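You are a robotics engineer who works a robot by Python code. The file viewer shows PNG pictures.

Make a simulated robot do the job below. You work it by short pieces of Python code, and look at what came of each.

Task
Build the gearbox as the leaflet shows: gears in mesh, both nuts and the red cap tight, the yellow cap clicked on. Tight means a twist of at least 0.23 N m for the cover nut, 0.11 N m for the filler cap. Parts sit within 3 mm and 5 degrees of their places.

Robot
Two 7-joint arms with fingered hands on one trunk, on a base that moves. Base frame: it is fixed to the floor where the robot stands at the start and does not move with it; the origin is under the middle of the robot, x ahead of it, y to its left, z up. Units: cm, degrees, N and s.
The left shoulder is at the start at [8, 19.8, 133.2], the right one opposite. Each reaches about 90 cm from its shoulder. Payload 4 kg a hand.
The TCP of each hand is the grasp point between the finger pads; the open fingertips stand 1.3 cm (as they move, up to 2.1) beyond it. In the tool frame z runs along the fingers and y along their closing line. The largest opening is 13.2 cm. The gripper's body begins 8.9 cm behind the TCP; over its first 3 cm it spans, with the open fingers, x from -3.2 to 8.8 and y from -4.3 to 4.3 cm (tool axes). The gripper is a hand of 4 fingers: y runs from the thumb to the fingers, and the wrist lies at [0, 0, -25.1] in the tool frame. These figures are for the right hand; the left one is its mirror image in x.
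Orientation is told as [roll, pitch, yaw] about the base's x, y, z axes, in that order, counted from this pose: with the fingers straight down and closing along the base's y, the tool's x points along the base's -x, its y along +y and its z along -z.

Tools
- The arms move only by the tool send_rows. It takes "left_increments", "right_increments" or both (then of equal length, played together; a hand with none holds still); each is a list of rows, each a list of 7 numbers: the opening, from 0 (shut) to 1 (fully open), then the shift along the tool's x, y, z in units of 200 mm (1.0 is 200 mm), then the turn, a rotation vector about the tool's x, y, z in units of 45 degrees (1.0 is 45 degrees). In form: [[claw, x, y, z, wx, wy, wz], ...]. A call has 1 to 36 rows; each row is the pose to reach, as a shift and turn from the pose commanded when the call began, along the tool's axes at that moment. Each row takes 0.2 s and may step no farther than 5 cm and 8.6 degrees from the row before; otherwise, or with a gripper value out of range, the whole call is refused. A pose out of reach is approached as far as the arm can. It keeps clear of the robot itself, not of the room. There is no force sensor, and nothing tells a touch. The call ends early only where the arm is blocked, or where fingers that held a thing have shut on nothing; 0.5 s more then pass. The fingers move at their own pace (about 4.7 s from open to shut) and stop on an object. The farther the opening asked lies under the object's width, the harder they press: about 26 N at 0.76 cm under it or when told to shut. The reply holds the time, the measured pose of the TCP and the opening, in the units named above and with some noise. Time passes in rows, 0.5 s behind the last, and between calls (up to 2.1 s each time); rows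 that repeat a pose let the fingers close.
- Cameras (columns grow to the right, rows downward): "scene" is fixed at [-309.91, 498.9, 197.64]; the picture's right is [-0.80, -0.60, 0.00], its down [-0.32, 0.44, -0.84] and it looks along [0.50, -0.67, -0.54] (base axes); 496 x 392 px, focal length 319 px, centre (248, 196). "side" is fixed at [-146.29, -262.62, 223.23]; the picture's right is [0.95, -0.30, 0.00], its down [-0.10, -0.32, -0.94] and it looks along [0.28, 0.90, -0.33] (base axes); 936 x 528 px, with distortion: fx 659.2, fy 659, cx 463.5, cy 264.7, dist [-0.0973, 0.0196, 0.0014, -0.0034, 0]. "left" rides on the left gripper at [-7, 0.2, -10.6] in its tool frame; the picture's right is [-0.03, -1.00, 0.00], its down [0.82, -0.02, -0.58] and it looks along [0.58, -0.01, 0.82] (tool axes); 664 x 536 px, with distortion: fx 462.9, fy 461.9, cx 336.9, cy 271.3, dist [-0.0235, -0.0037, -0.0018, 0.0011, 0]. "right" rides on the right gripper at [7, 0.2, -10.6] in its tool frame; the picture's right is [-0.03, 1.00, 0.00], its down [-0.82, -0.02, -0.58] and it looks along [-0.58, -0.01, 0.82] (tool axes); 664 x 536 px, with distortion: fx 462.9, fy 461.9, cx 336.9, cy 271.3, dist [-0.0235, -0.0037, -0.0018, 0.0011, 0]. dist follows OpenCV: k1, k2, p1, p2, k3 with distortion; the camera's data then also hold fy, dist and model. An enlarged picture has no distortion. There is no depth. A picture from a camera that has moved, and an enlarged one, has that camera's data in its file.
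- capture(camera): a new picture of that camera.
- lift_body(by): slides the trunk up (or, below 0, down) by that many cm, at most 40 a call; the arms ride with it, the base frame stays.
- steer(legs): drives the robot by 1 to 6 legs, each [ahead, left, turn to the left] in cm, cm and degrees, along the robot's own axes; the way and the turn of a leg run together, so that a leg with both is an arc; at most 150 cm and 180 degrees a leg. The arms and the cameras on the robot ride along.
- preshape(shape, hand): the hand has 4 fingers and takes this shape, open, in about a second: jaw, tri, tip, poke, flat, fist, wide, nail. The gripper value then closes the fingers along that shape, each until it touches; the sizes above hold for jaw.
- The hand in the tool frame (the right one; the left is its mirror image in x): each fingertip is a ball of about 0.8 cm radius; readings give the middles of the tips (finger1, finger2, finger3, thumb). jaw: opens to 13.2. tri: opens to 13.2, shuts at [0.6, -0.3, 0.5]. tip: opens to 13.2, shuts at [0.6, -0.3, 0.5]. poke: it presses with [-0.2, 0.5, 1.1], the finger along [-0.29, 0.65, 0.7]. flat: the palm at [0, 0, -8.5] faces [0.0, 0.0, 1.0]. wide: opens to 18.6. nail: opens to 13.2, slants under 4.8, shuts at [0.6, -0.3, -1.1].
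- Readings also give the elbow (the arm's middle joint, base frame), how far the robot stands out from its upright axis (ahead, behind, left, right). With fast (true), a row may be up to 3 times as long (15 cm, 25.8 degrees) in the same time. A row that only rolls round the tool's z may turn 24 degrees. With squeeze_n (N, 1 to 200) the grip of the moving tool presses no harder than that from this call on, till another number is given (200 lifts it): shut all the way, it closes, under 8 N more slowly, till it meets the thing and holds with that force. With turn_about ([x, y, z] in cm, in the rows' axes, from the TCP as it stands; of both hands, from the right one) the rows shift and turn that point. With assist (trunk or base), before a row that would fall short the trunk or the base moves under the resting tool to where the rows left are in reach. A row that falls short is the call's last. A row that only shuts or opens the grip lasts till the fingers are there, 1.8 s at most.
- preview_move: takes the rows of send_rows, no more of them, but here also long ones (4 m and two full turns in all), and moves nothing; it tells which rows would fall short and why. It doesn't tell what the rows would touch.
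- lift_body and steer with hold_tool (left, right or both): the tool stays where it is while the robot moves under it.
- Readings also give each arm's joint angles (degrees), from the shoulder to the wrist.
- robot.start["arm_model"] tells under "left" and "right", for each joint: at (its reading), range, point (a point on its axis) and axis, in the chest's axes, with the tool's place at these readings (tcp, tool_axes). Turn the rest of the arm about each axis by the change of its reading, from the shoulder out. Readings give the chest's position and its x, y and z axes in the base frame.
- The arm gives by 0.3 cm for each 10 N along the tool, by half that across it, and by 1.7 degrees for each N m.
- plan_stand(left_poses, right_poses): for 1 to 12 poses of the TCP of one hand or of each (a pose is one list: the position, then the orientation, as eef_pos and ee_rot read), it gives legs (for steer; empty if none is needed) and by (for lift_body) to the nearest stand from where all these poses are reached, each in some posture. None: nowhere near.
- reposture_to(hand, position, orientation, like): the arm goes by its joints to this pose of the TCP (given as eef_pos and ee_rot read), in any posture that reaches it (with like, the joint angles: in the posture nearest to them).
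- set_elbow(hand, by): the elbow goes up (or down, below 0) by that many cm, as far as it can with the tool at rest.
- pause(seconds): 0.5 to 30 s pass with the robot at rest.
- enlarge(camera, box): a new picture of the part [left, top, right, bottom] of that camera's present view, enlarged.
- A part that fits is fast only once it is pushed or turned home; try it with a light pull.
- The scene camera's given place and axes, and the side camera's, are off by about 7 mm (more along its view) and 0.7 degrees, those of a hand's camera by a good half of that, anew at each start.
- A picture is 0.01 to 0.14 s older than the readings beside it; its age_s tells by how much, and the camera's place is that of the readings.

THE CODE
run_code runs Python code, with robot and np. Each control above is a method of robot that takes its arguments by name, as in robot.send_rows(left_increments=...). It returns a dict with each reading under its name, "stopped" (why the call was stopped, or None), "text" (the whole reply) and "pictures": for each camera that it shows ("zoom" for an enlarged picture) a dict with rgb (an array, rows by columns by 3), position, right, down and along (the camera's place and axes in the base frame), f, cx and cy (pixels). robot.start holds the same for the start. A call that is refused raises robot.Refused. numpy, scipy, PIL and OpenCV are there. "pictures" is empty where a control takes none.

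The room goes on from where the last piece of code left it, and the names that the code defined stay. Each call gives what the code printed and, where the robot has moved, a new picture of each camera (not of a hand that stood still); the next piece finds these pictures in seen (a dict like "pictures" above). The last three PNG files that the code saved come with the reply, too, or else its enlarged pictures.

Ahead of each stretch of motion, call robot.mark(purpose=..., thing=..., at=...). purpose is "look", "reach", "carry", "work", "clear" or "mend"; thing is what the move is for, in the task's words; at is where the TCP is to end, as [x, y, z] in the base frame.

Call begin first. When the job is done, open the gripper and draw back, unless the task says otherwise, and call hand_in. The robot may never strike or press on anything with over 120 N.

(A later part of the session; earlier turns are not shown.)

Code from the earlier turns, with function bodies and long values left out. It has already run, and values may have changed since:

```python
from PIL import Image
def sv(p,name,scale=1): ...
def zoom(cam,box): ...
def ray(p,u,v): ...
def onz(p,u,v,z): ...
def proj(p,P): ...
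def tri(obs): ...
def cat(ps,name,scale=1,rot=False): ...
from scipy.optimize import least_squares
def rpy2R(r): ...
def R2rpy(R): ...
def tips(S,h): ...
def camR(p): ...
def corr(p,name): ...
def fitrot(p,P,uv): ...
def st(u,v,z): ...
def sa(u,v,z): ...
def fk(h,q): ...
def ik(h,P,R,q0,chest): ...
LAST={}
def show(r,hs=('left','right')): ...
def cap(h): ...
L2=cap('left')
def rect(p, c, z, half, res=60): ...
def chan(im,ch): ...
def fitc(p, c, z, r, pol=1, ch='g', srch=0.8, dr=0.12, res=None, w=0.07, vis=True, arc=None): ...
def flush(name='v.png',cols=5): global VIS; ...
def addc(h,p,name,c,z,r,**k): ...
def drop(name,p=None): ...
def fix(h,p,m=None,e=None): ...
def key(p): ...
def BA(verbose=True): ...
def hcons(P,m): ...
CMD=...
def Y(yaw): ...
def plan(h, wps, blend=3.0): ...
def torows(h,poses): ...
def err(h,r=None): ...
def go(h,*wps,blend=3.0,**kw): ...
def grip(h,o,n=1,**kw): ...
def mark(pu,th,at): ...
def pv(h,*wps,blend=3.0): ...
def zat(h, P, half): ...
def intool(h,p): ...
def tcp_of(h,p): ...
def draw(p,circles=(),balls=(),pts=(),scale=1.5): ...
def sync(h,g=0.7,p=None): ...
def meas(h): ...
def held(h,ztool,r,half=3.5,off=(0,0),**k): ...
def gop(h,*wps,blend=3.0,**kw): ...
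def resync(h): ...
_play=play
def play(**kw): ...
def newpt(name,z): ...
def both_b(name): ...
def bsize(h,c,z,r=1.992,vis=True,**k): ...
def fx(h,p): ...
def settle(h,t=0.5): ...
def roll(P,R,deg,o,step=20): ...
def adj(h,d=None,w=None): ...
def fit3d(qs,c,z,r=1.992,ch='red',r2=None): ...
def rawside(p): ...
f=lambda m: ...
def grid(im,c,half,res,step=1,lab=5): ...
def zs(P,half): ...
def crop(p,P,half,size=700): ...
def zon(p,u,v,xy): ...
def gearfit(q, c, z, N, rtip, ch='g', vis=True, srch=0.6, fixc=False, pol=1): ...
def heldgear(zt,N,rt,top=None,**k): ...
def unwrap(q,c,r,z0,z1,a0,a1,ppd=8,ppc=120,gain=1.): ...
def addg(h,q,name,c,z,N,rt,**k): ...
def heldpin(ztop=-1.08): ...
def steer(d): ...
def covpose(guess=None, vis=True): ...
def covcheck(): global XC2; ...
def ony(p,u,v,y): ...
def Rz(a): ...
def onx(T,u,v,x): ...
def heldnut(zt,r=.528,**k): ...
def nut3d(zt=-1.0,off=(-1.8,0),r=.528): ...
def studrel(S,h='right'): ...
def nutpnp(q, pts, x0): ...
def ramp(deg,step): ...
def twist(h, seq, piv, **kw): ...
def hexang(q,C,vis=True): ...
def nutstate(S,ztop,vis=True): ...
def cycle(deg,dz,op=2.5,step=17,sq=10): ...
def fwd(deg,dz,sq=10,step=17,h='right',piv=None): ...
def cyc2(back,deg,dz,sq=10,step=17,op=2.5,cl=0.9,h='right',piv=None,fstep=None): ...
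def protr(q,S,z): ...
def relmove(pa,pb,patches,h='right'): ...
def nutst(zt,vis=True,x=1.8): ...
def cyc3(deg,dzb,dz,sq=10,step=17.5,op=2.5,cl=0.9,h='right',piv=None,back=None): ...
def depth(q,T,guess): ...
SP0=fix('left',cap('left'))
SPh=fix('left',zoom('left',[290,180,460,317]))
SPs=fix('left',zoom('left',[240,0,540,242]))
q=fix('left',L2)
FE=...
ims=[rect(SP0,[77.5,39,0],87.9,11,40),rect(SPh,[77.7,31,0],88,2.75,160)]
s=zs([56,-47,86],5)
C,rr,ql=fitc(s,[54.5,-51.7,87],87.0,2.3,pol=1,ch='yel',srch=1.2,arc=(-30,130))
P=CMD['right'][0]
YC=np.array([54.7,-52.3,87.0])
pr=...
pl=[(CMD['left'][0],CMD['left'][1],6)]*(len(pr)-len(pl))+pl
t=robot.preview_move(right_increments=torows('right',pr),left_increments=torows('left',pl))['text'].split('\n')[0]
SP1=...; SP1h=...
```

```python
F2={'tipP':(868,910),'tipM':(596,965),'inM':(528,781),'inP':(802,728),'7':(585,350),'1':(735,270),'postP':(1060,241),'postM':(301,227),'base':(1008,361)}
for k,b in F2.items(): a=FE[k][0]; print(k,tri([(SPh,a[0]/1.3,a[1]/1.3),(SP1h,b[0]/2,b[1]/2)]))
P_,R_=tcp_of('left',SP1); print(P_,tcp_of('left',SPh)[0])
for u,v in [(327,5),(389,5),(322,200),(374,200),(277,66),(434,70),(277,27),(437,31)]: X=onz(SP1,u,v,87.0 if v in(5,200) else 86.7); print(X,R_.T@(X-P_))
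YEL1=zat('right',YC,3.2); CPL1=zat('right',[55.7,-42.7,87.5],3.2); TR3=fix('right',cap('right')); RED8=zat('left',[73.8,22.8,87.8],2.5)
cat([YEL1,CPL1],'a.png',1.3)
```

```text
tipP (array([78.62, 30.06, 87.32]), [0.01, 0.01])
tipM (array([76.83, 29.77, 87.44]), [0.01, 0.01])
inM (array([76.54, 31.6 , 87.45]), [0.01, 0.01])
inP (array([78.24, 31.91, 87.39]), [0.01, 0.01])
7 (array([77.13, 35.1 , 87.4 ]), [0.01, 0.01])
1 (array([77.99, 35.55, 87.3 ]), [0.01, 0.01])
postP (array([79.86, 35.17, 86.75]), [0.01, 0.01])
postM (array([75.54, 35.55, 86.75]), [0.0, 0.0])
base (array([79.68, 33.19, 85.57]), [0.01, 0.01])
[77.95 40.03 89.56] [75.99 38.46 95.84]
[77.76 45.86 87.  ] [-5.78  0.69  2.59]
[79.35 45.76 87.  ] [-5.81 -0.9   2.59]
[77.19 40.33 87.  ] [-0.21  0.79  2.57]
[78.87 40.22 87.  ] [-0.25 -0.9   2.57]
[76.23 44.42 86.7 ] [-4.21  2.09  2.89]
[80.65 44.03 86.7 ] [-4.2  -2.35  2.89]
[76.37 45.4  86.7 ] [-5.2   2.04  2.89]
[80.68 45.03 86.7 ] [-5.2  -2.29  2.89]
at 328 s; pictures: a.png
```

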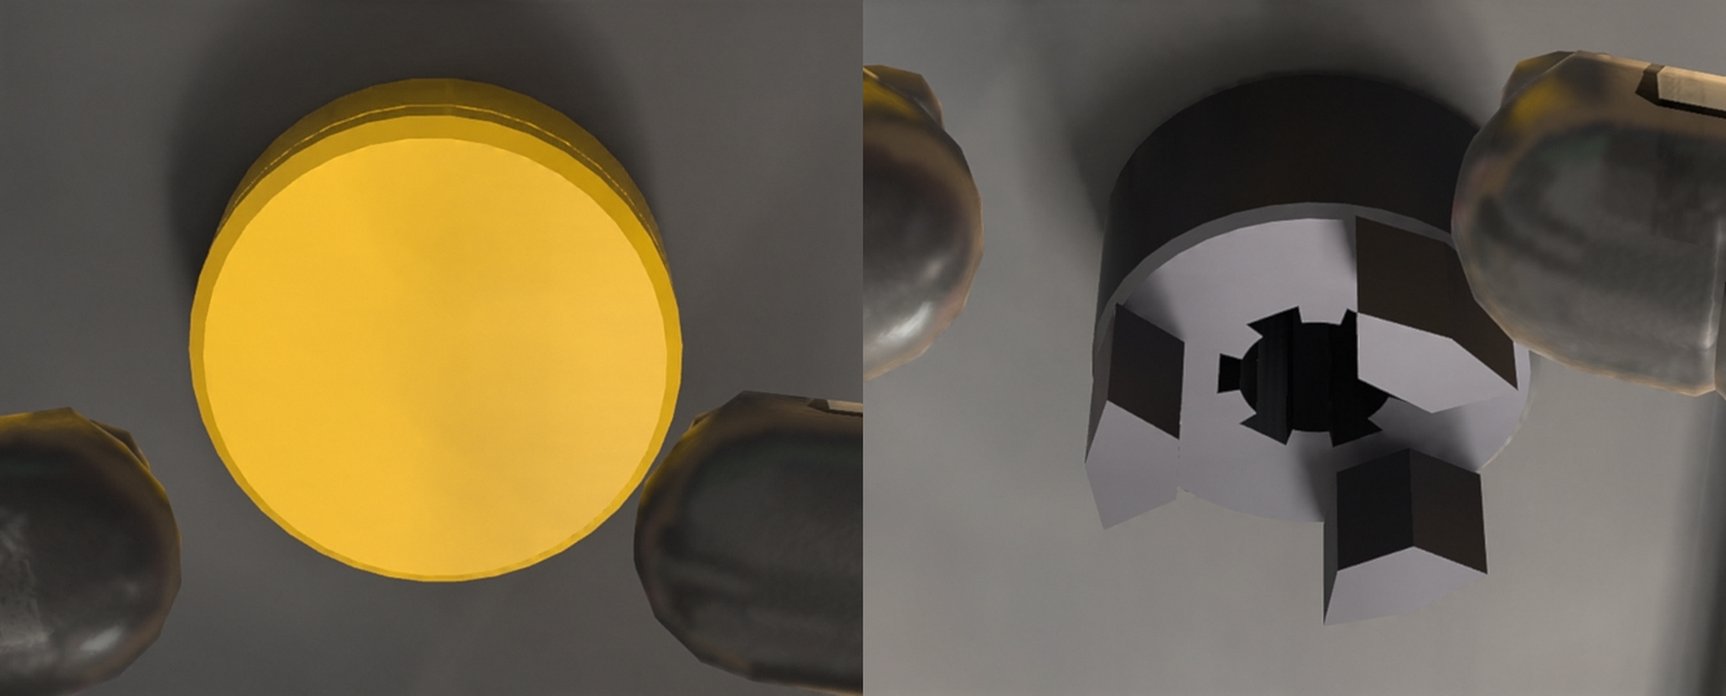

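```python
SPG=np.array([78.03,40.15,87.52]); mark('reach','spanner',SPG)
go('left',(SPG,84.8,2.8,.9),blend=2); meas('left')
grip('left',0.3,2,squeeze_n=200); meas('left')
G0=zat('left',[77.5,33.2,87],3.2)
mark('carry','spanner',[67,25,94.8])
go('left',(SPG+[0,0,3],None,0.3,1.0),blend=2)
G1=zat('left',[77.5,33.2,90],3.2); cat([G0,G1],'a.png',1.3); print(LAST['left_fingertips'])
```

```text
t=328.9 n=4 left at [77.95, 39.92, 87.82] [0.1, -0.2, 85.2] err [-0.08 -0.23  0.3 ] [0.21 0.08 0.4 ] w 2.67 q [20.8, 46.9, -6.9, 47.8, 33.5, -106.1, -172.2]
dev [-0.11 -0.26  0.23] [0.2  0.1  0.36]
t=330.5 n=2 left at [78.03, 40.01, 88.08] [0.0, -0.3, 85.0] err [ 0.   -0.14  0.56] [ 0.3  -0.03  0.2 ] w 1.02 q [20.8, 47.0, -6.8, 47.9, 33.6, -106.4, -172.2]
tips [[-1.86, 1.02, 0.43], [1.83, 1.09, 0.35], [1.76, -1.05, 0.39], [-1.85, -0.77, 0.28]]
dev [ 0.01 -0.12  0.54] [ 0.33 -0.05  0.23]
t=332.4 n=4 left at [78.0, 39.96, 90.71] [0.0, -0.2, 85.1] err [-0.03 -0.19  0.19] [ 0.2  -0.02  0.3 ] w 1.02 q [20.8, 44.5, -3.5, 52.9, 37.8, -114.8, -167.8]
[[-1.76, 1.07, 0.42], [1.83, 1.09, 0.35], [1.76, -1.05, 0.39], [-1.87, -0.78, 0.35]]
at 332 s; pictures: scene, left, side, a.png
```

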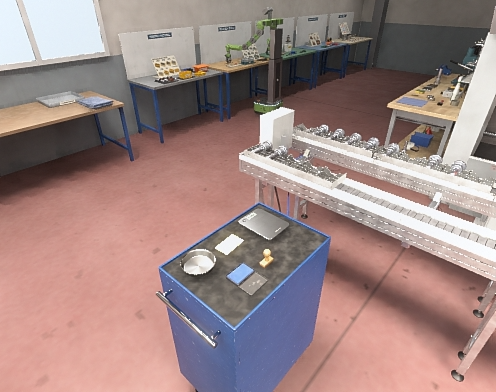

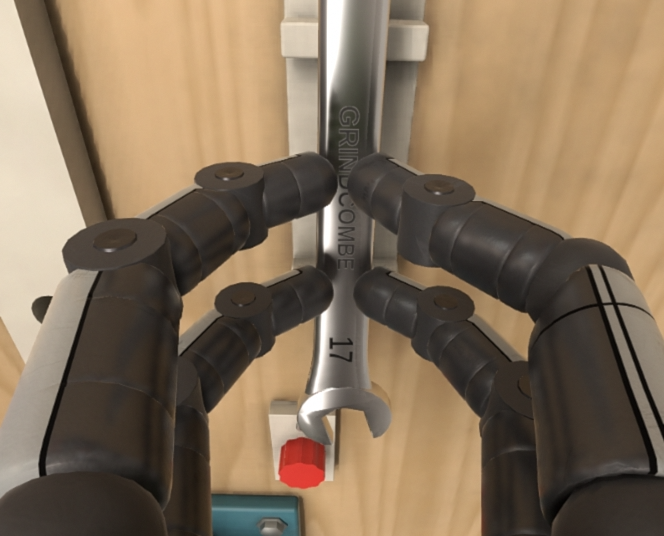

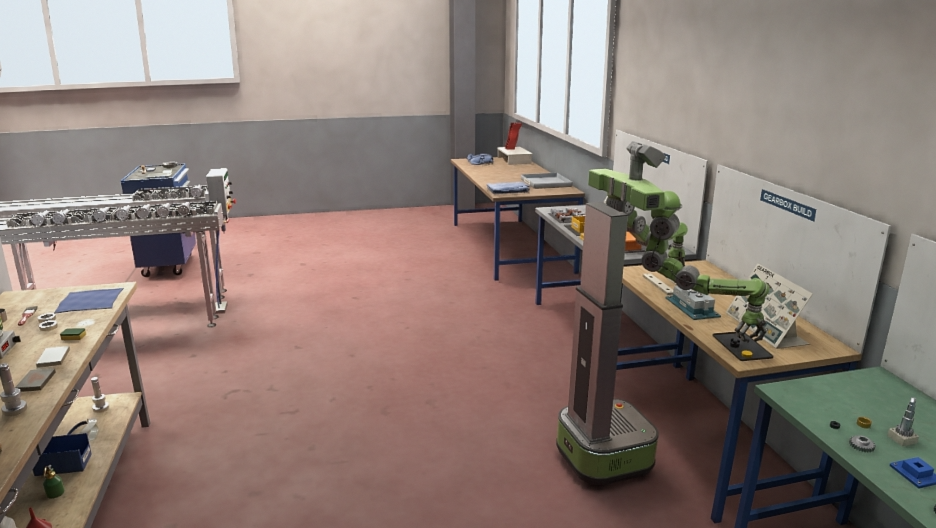

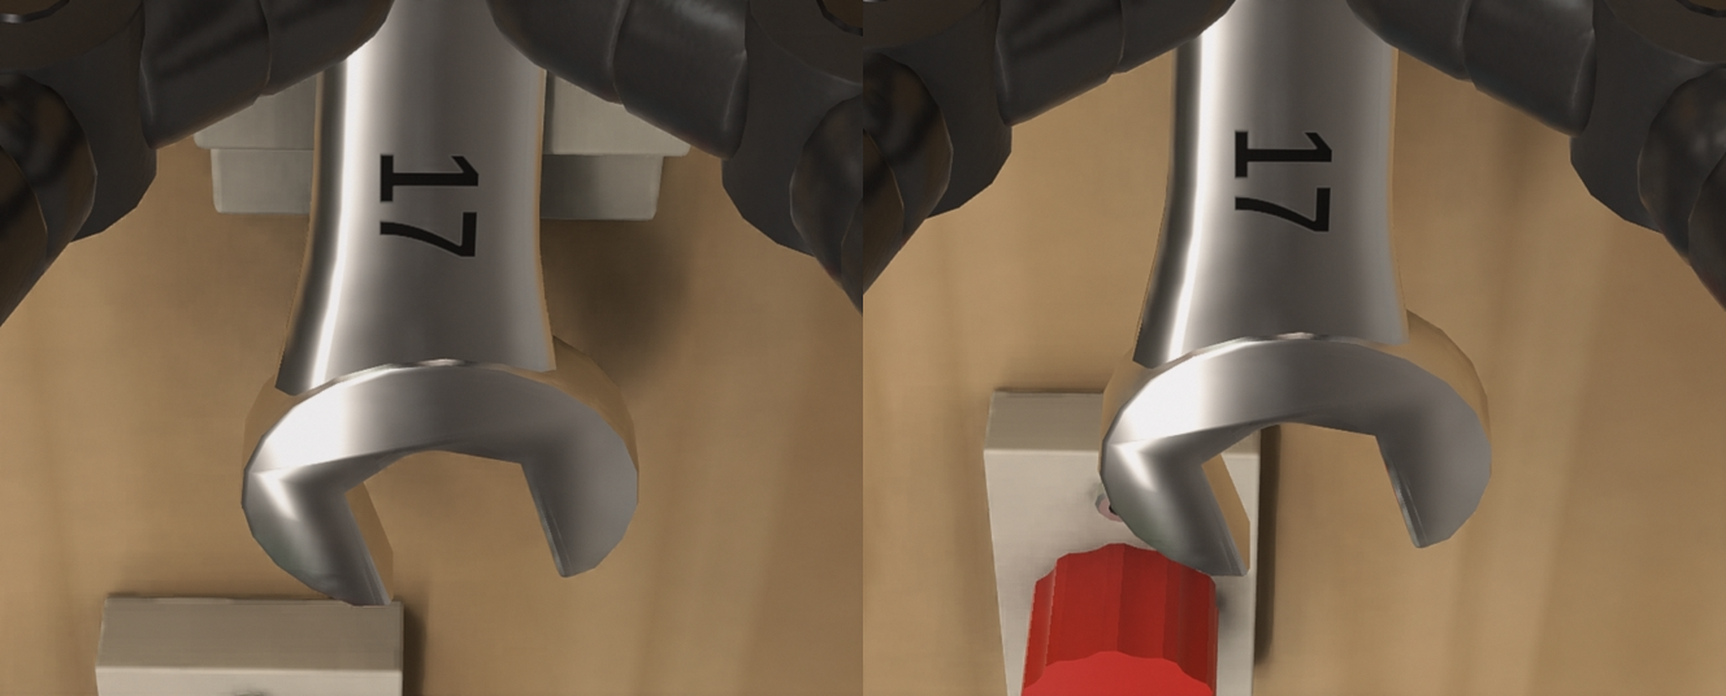

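```python
mark('mend','spanner',SPG)
go('left',(SPG+[0,0,.3],None,0.3,.9),blend=2); meas('left')
P,R=CMD['left']
play(left=[(P,R,2.6),(P+[0,.05,-.3],R,2.6),(P+[0,.1,-.6],R,2.6)]); d,w=meas('left'); print(LAST['left_fingertips'],LAST['chest position'])
G2=zat('left',[77.5,33.2,87],3.2); sv(G2,'a.png',2); print(tcp_of('left',G2)[0])
```

```text
t=333.7 n=4 left at [77.89, 40.16, 88.02] [0.0, -0.2, 85.1] err [-0.14  0.01  0.2 ] [ 0.2  -0.02  0.3 ] w 1.02 q [21.0, 46.1, -6.0, 48.5, 34.1, -107.4, -171.7]
dev [-0.16 -0.04  0.23] [0.18 0.   0.29]
t=335.8 n=3 left at [77.62, 40.06, 87.58] [0.0, -0.2, 85.1] err [-0.41 -0.19  0.36] [ 0.2  -0.02  0.3 ] w 2.58 q [21.0, 46.1, -6.3, 48.0, 33.5, -106.2, -172.3]
dev [-0.33 -0.23  0.32] [ 0.24 -0.01  0.29]
[[-1.79, 2.13, 0.55], [1.8, 2.14, 0.4], [1.82, -2.08, 0.51], [-1.85, -2.1, 0.55]] [17.67, 0.04, 139.88]
[77.79 39.98 87.51]
at 336 s; pictures: scene, left, side, a.png
```

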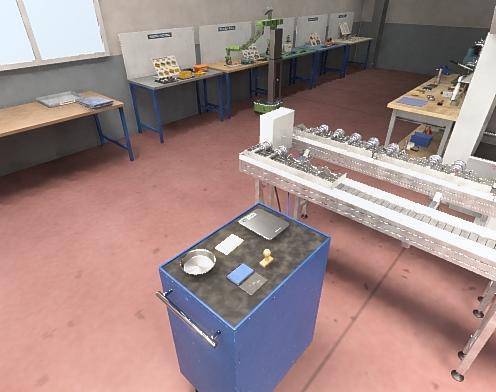

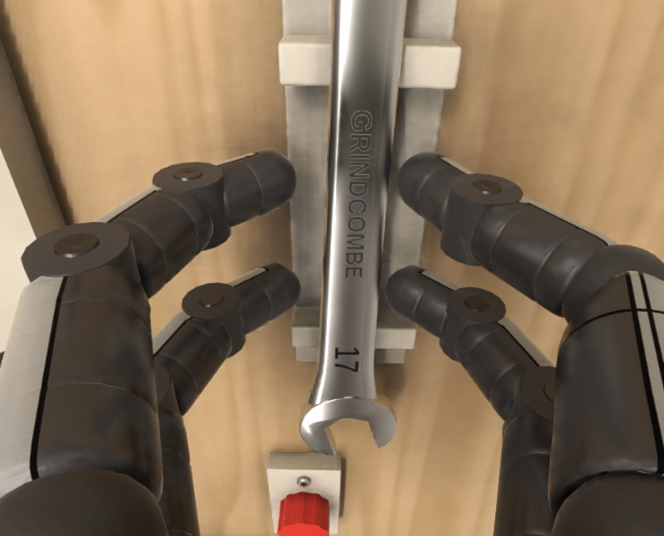

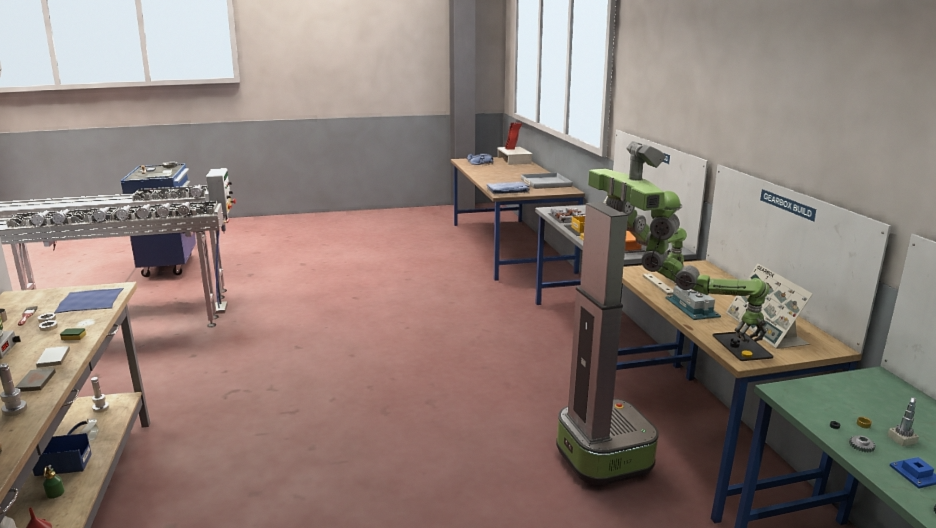

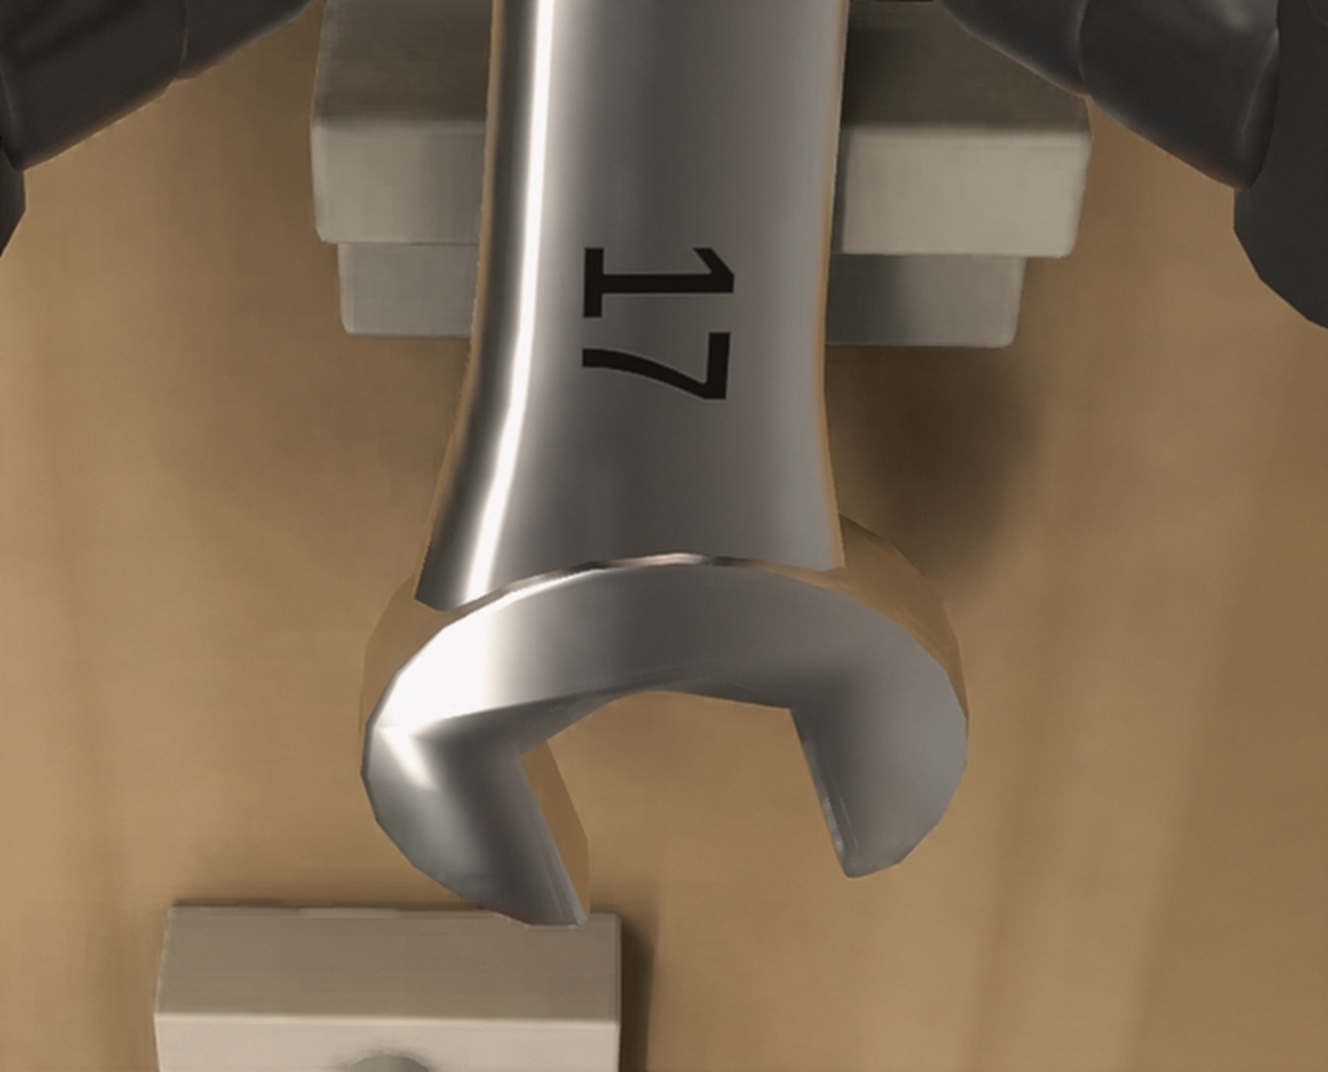

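```python
W=fix('left',cap('left')); P_,R_=tcp_of('left',W)
K=[(onz(SP1,277,66,86.75),W,281,85),(onz(SP1,434,70,86.75),W,457,89),(np.array([79.86,35.17,86.75]),G2,1076/2,255/2),(np.array([75.54,35.55,86.75]),G2,316/2,238/2),(np.array([79.68,33.19,85.57]),G2,1015/2,346/2)]
s_=least_squares(lambda d:np.concatenate([proj(q_,X-d)[0]-[u,v] for X,q_,u,v in K])*np.repeat([1,1,.35,.35,.35],2),np.zeros(3)); print(s_.x,s_.fun,'TCP',P_+s_.x)
for u,v in [(335,5),(406,5),(328,200),(386,200),(321,300),(378,300)]: X=onz(W,u,v,87.02-s_.x[2]); print(X,R_.T@(X-P_))
print(robot.start['arm_model']['left'].keys()); print([(j['at'],j['range']) for j in robot.start['arm_model']['left']['joints']])
```

```text
[-0.09  0.13  0.12] [-1.5   0.05  0.88  0.53  0.12 -0.54  0.97  0.15 -0.3  -0.43] TCP [77.7  40.11 87.62]
[77.81 45.97 86.9 ] [-5.96  0.49  0.63]
[79.38 45.87 86.9 ] [-6.   -1.08  0.63]
[77.32 41.23 86.9 ] [-1.2   0.58  0.61]
[78.93 41.13 86.9 ] [-1.24 -1.04  0.61]
[76.83 37.68 86.9 ] [2.37 0.76 0.59]
[78.67 37.57 86.9 ] [ 2.33 -1.08  0.59]
dict_keys(['at', 'range', 'point', 'axis', 'slides', 'tcp', 'tool_axes'])
Traceback (most recent call last):
  File "code133", line 5, in <module>
    print(robot.start['arm_model']['left'].keys()); print([(j['at'],j['range']) for j in robot.start['arm_model']['left']['joints']])
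                                                                                         ~~~~~~~~~~~~~~~~~~~~~~~~~~~~~~~~^^^^^^^^^^
KeyError: 'joints'
at 336 s; pictures: none, as the robot has not moved
```

```python
print(robot.start['arm_model']['left']['range'])
P,R=CMD['left']; SPG=P+[.25,0,-.35]
play(left=[(SPG,R,2.6),(SPG,R,0.6),(SPG,R,0.6)],squeeze_n=200); d,w=meas('left'); print(LAST['left_fingertips'])
SPA=CMD['left'][0]+d
G3=zat('left',[77.5,33.2,87],3.2)
if LAST['left_width']>1.15:
    mark('carry','spanner',[67,25,94.8])
    go('left',(SPG+[0,0,3],None,0.6,1.0),blend=2); meas('left')
G4=zat('left',[77.5,33.2,90],3.2); cat([G3,G4],'a.png',1.3); print(LAST['left_fingertips'])
```

```text
[[-107.0, 107.0], [-66.0, 124.0], [-26.0, 95.0], [2.0, 147.0], [-164.0, 164.0], [-164.0, 164.0], [-172.0, 172.0]]
t=336.1 n=3 left at [77.61, 40.09, 87.58] [0.0, -0.2, 85.1] err [-0.67 -0.16  0.71] [ 0.2  -0.02  0.3 ] w 2.58 q [21.0, 46.0, -6.3, 48.1, 33.5, -106.2, -172.4]
dev [-0.58 -0.2   0.68] [ 0.24 -0.01  0.29]
[[-1.79, 2.13, 0.55], [1.8, 2.14, 0.4], [1.82, -2.08, 0.51], [-1.85, -2.1, 0.55]]
t=337.3 n=4 left at [77.7, 40.0, 90.59] [-0.1, -0.3, 85.1] err [-0.58 -0.25  0.72] [ 0.29 -0.13  0.3 ] w 0.53 q [21.0, 43.4, -2.7, 53.5, 38.0, -115.1, -167.9]
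dev [-0.54 -0.23  0.73] [ 0.31 -0.13  0.32]
[[-1.83, 1.07, 0.54], [1.79, 1.03, 0.56], [1.84, -0.9, 0.41], [-1.89, -1.03, 0.45]]
at 337 s; pictures: scene, left, side, a.png
```

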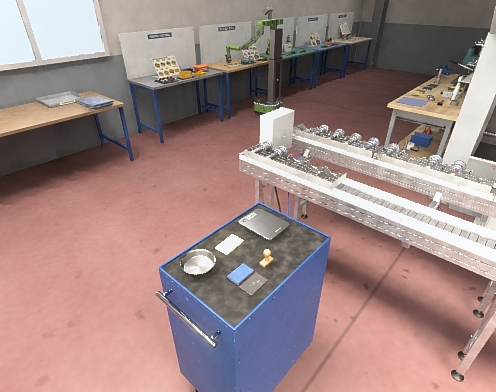

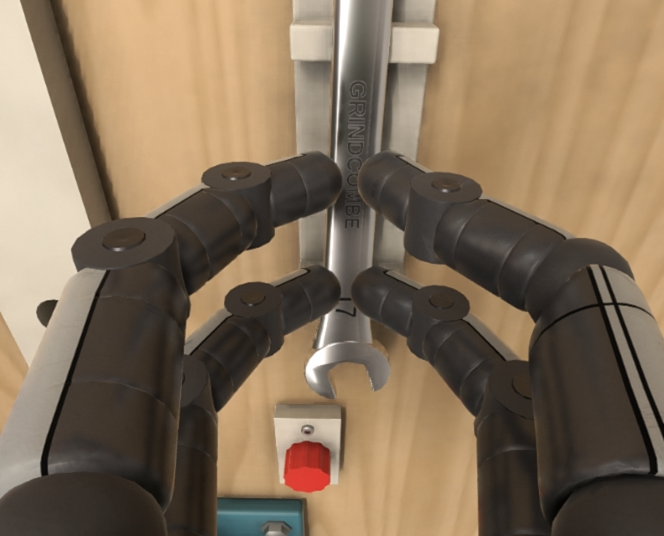

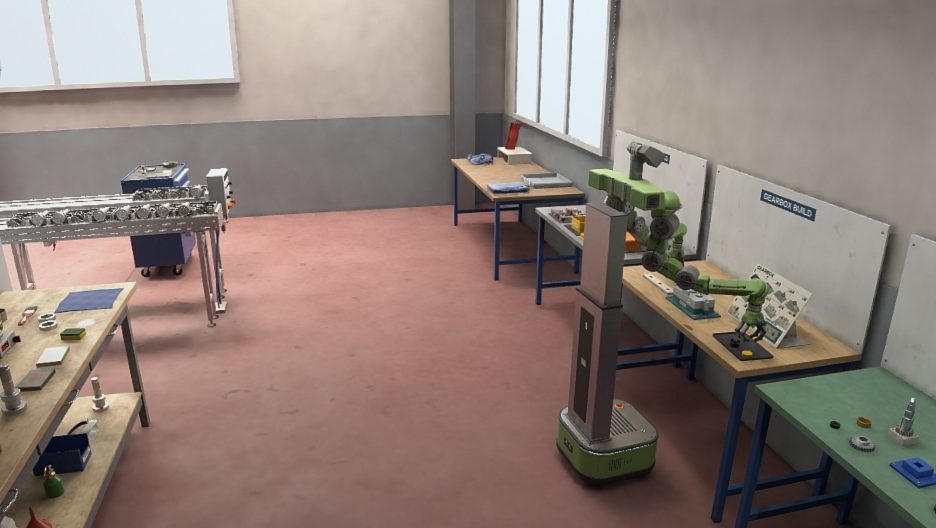

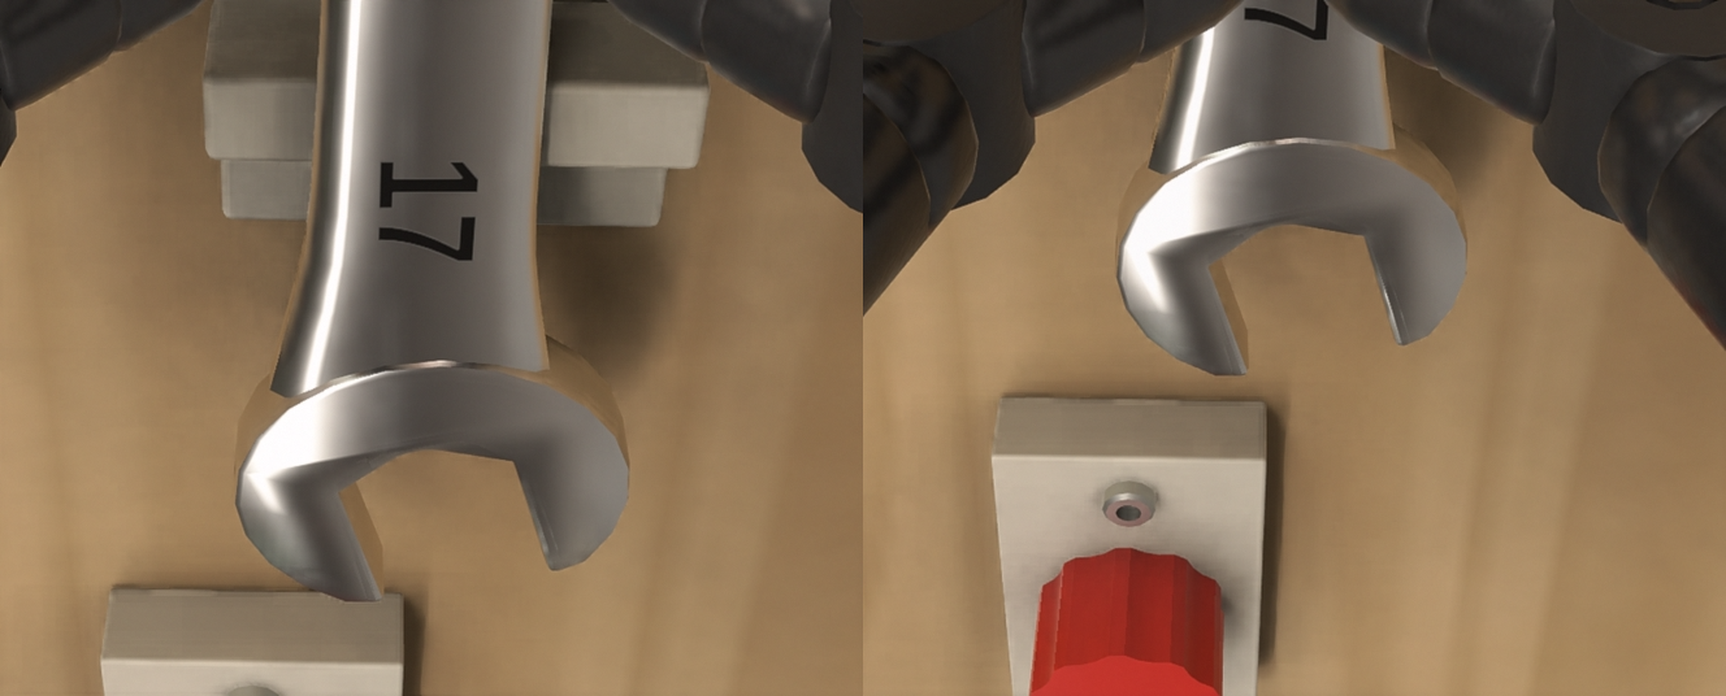

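```python
print(LAST['text'][:1500])
resync('left'); print(CMD['left'][0],R2rpy(CMD['left'][1]))
pv('left',([78.0,40.15,87.3],85,2.8,1.0))
```

```text
time_s: 337.3
left_eef_pos: [77.7, 40.0, 90.59]
left_ee_rot: [-0.1, -0.3, 85.1]
left_width: 0.53
left_shape: tri
left_fingertips: [[-1.83, 1.07, 0.54], [1.79, 1.03, 0.56], [1.84, -0.9, 0.41], [-1.89, -1.03, 0.45]]
left_joint angles: [21.0, 43.4, -2.7, 53.5, 38.0, -115.1, -167.9]
left_elbow: [48.85, 28.8, 117.47]
right_eef_pos: [54.54, -52.4, 92.93]
right_ee_rot: [-0.2, 0.0, 82.0]
right_width: 2.49
right_shape: nail
right_fingertips: [[1.8, 2.03, -1.14], [-1.74, 2.04, -1.13], [-1.81, -2.07, -1.14], [1.81, -2.02, -1.07]]
right_joint angles: [48.7, -10.9, 67.9, 41.4, 138.4, 121.7, -82.2]
right_elbow: [33.74, -29.53, 117.22]
left joints allow a turn about the tool's z of: [0.0, -340.0]
trunk travel left (down, up): [-80.7, 3.3]
robot x, y, heading: [17.02, 0.03, -0.0]
stands out: [66.2, 27.5, 49.3, 62.0]
chest position: [17.67, 0.05, 139.88]
chest axes: [[1.0, 0.0021, -0.0025], [-0.0021, 1.0, 0.0002], [0.0025, -0.0002, 1.0]]
[77.74 40.02 90.6 ] [-0.1  -0.32 85.12]
5 left hand would fall short: row 5 (row 5: joint 7 at its end (1 is at the shoulder); short by 0.6 cm and 0.0 degrees; another posture of the arm reaches the last pose; with assist the robot looks for a place from which the rows are in reach)
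at 337 s; pictures: scene, side
```

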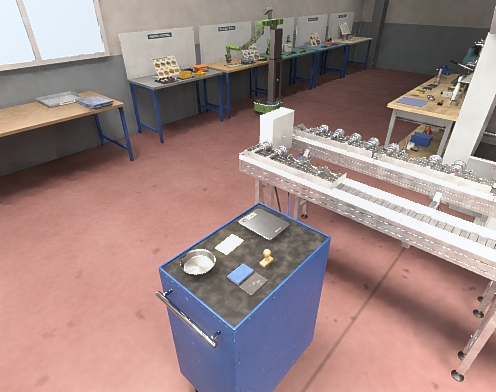

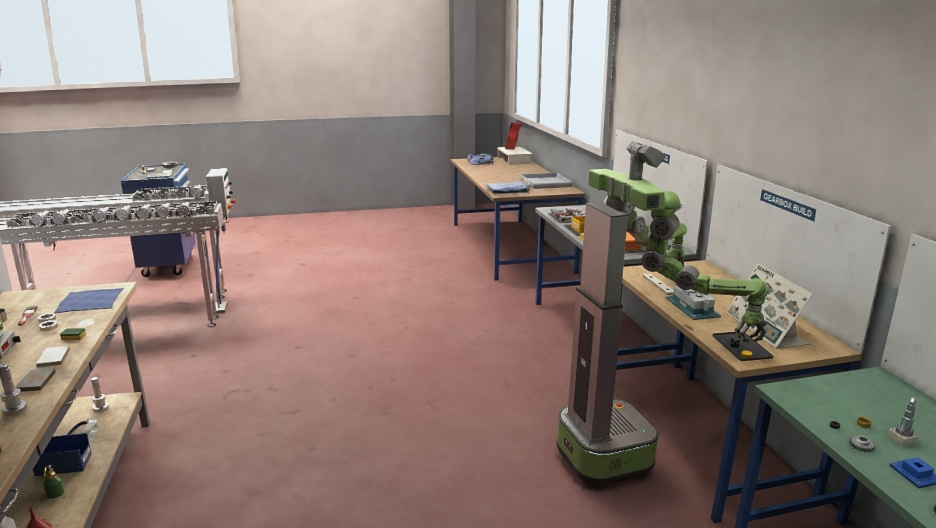

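```python
def play(**kw):
    r=_play(**kw)
    if r['stopped'] or 'short' in r['text']:
        print(r['text'][:400])
        for h in ('left','right'):
            if h in kw: resync(h)
        raise Exception('stopped: '+str(r['stopped']))
    return r
mark('mend','spanner',[78,40.15,87.3])
P=np.array([78.05,40.1,90.45]); R=Y(85.0)
play(left=[(P,R,2.8),(P,R,2.8)])
r=robot.lift_body(by=-3.0); LAST.update({k:v for k,v in r.items() if k!='pictures'})
for h in CMD: CMD[h][0]=CMD[h][0]-[0,0,3.0]
print(r['time_s'],r['chest position'],r['left_joint angles'],r['left_width']); meas('left'); meas('right')
W=fix('left',cap('left')); G2=zat('left',[77.5,33.2,87],3.2); cat([W,G2],'a.png',1.3)
```

```text
t=338.0 n=2 left at [78.0, 40.05, 90.29] [0.2, 0.4, 84.7] err [-0.05 -0.05 -0.16] [-0.38  0.24 -0.3 ] w 2.69 q [21.1, 44.9, -3.4, 51.3, 37.9, -113.8, -169.2]
339.1 [17.55, -0.06, 136.75] [21.2, 45.0, -3.6, 52.0, 38.3, -114.6, -168.8] 2.73
dev [-0.15 -0.06  0.01] [-0.42  0.1  -0.34]
dev [-0.2  -0.04  0.08] [ 0.01 -0.18 -0.08]
at 339 s; pictures: scene, right, left, side, a.png
```

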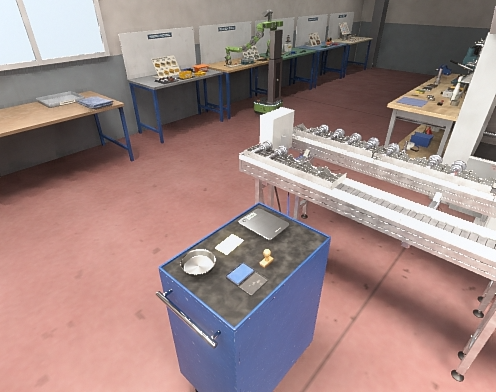

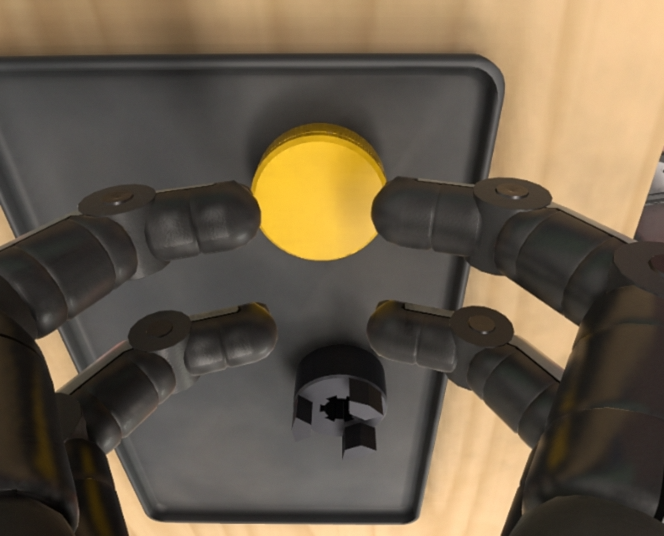

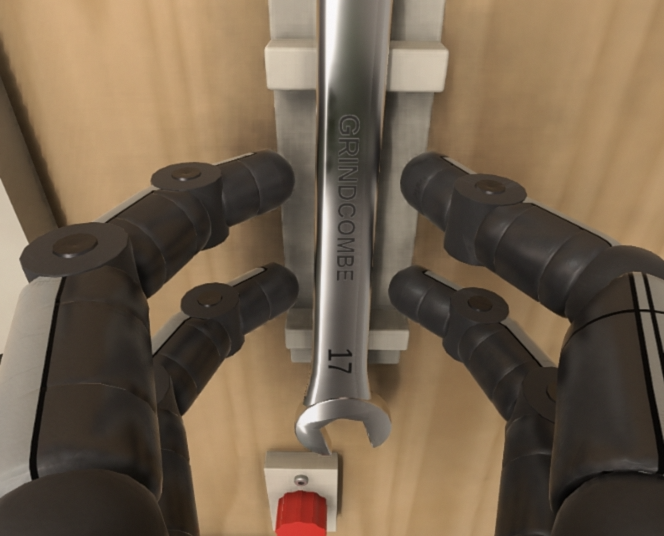

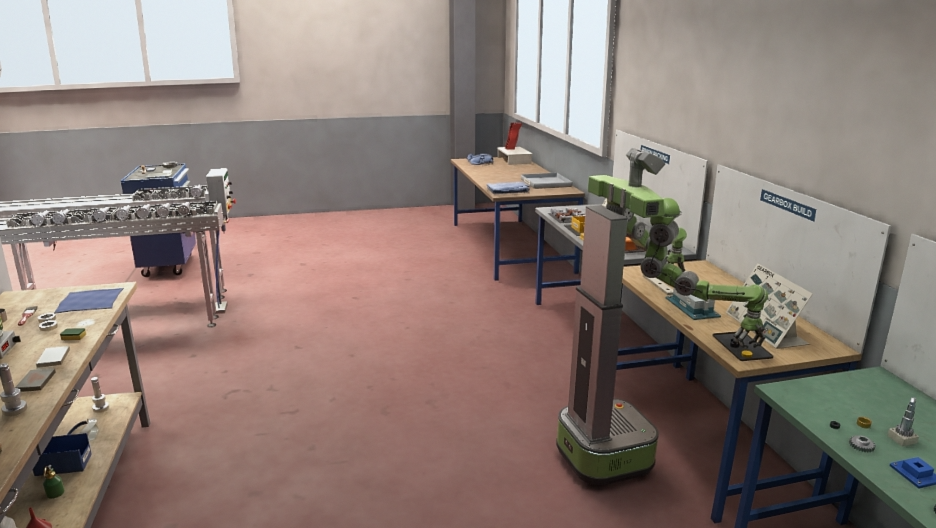

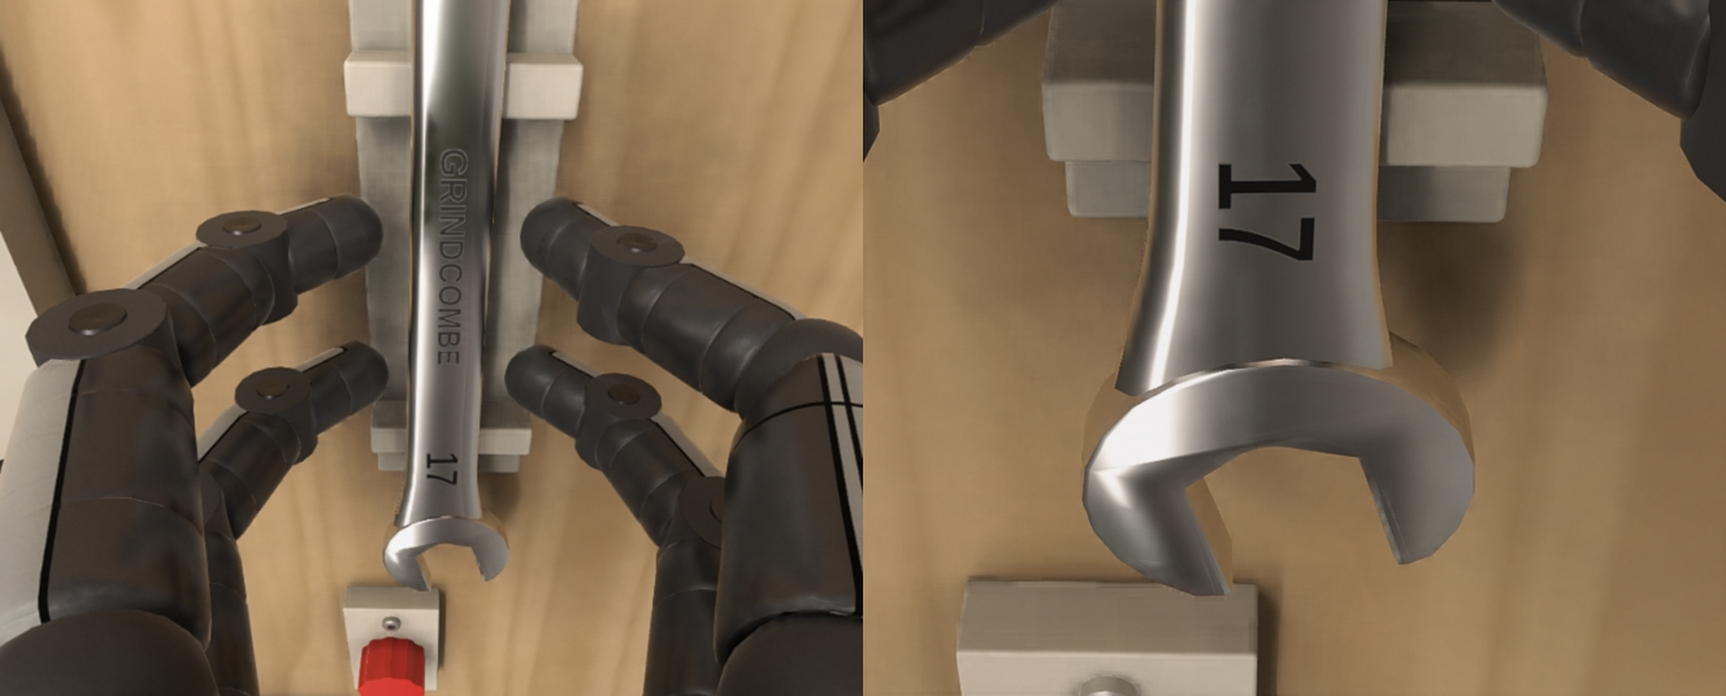

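```python
P,R=CMD['left']; SPG=P+[0,0,-.17]
play(left=[(SPG,R,2.8),(SPG,R,0.6),(SPG,R,0.6)],squeeze_n=200); d,w=meas('left'); print(LAST['left_fingertips'])
G3=zat('left',[77.5,33.2,87],3.2)
if 1.15<LAST['left_width']<1.9:
    mark('carry','spanner',[67,25,94.8])
    go('left',(SPG+[0,0,3],None,0.6,1.0),blend=2); meas('left')
G4=zat('left',[77.5,33.2,90],3.2); sv(G3,'a.png',2); sv(G4,'b.png',2); print(LAST['left_fingertips'],SPG)
```

```text
t=340.5 n=3 left at [77.8, 39.97, 87.1] [0.2, 0.5, 84.7] err [-0.25 -0.13 -0.18] [-0.48  0.24 -0.3 ] w 1.7 q [21.1, 45.1, -3.9, 51.5, 37.9, -113.8, -169.2]
dev [-0.12 -0.1  -0.15] [-0.47  0.23 -0.35]
[[-1.76, 1.3, 0.26], [1.72, 1.37, 0.39], [1.8, -1.43, 0.35], [-1.85, -1.27, 0.4]]
t=341.7 n=4 left at [77.98, 40.02, 90.2] [0.1, 0.4, 84.6] err [-0.07 -0.08 -0.08] [-0.39  0.14 -0.4 ] w 1.71 q [21.2, 43.3, -0.3, 55.5, 42.6, -122.2, -164.5]
dev [-0.06 -0.07 -0.06] [-0.35  0.11 -0.44]
[[-1.82, 1.41, 0.3], [1.72, 1.37, 0.39], [1.8, -1.43, 0.35], [-1.85, -1.27, 0.4]] [78.05 40.1  87.28]
at 342 s; pictures: scene, left, side, a.png, b.png
```

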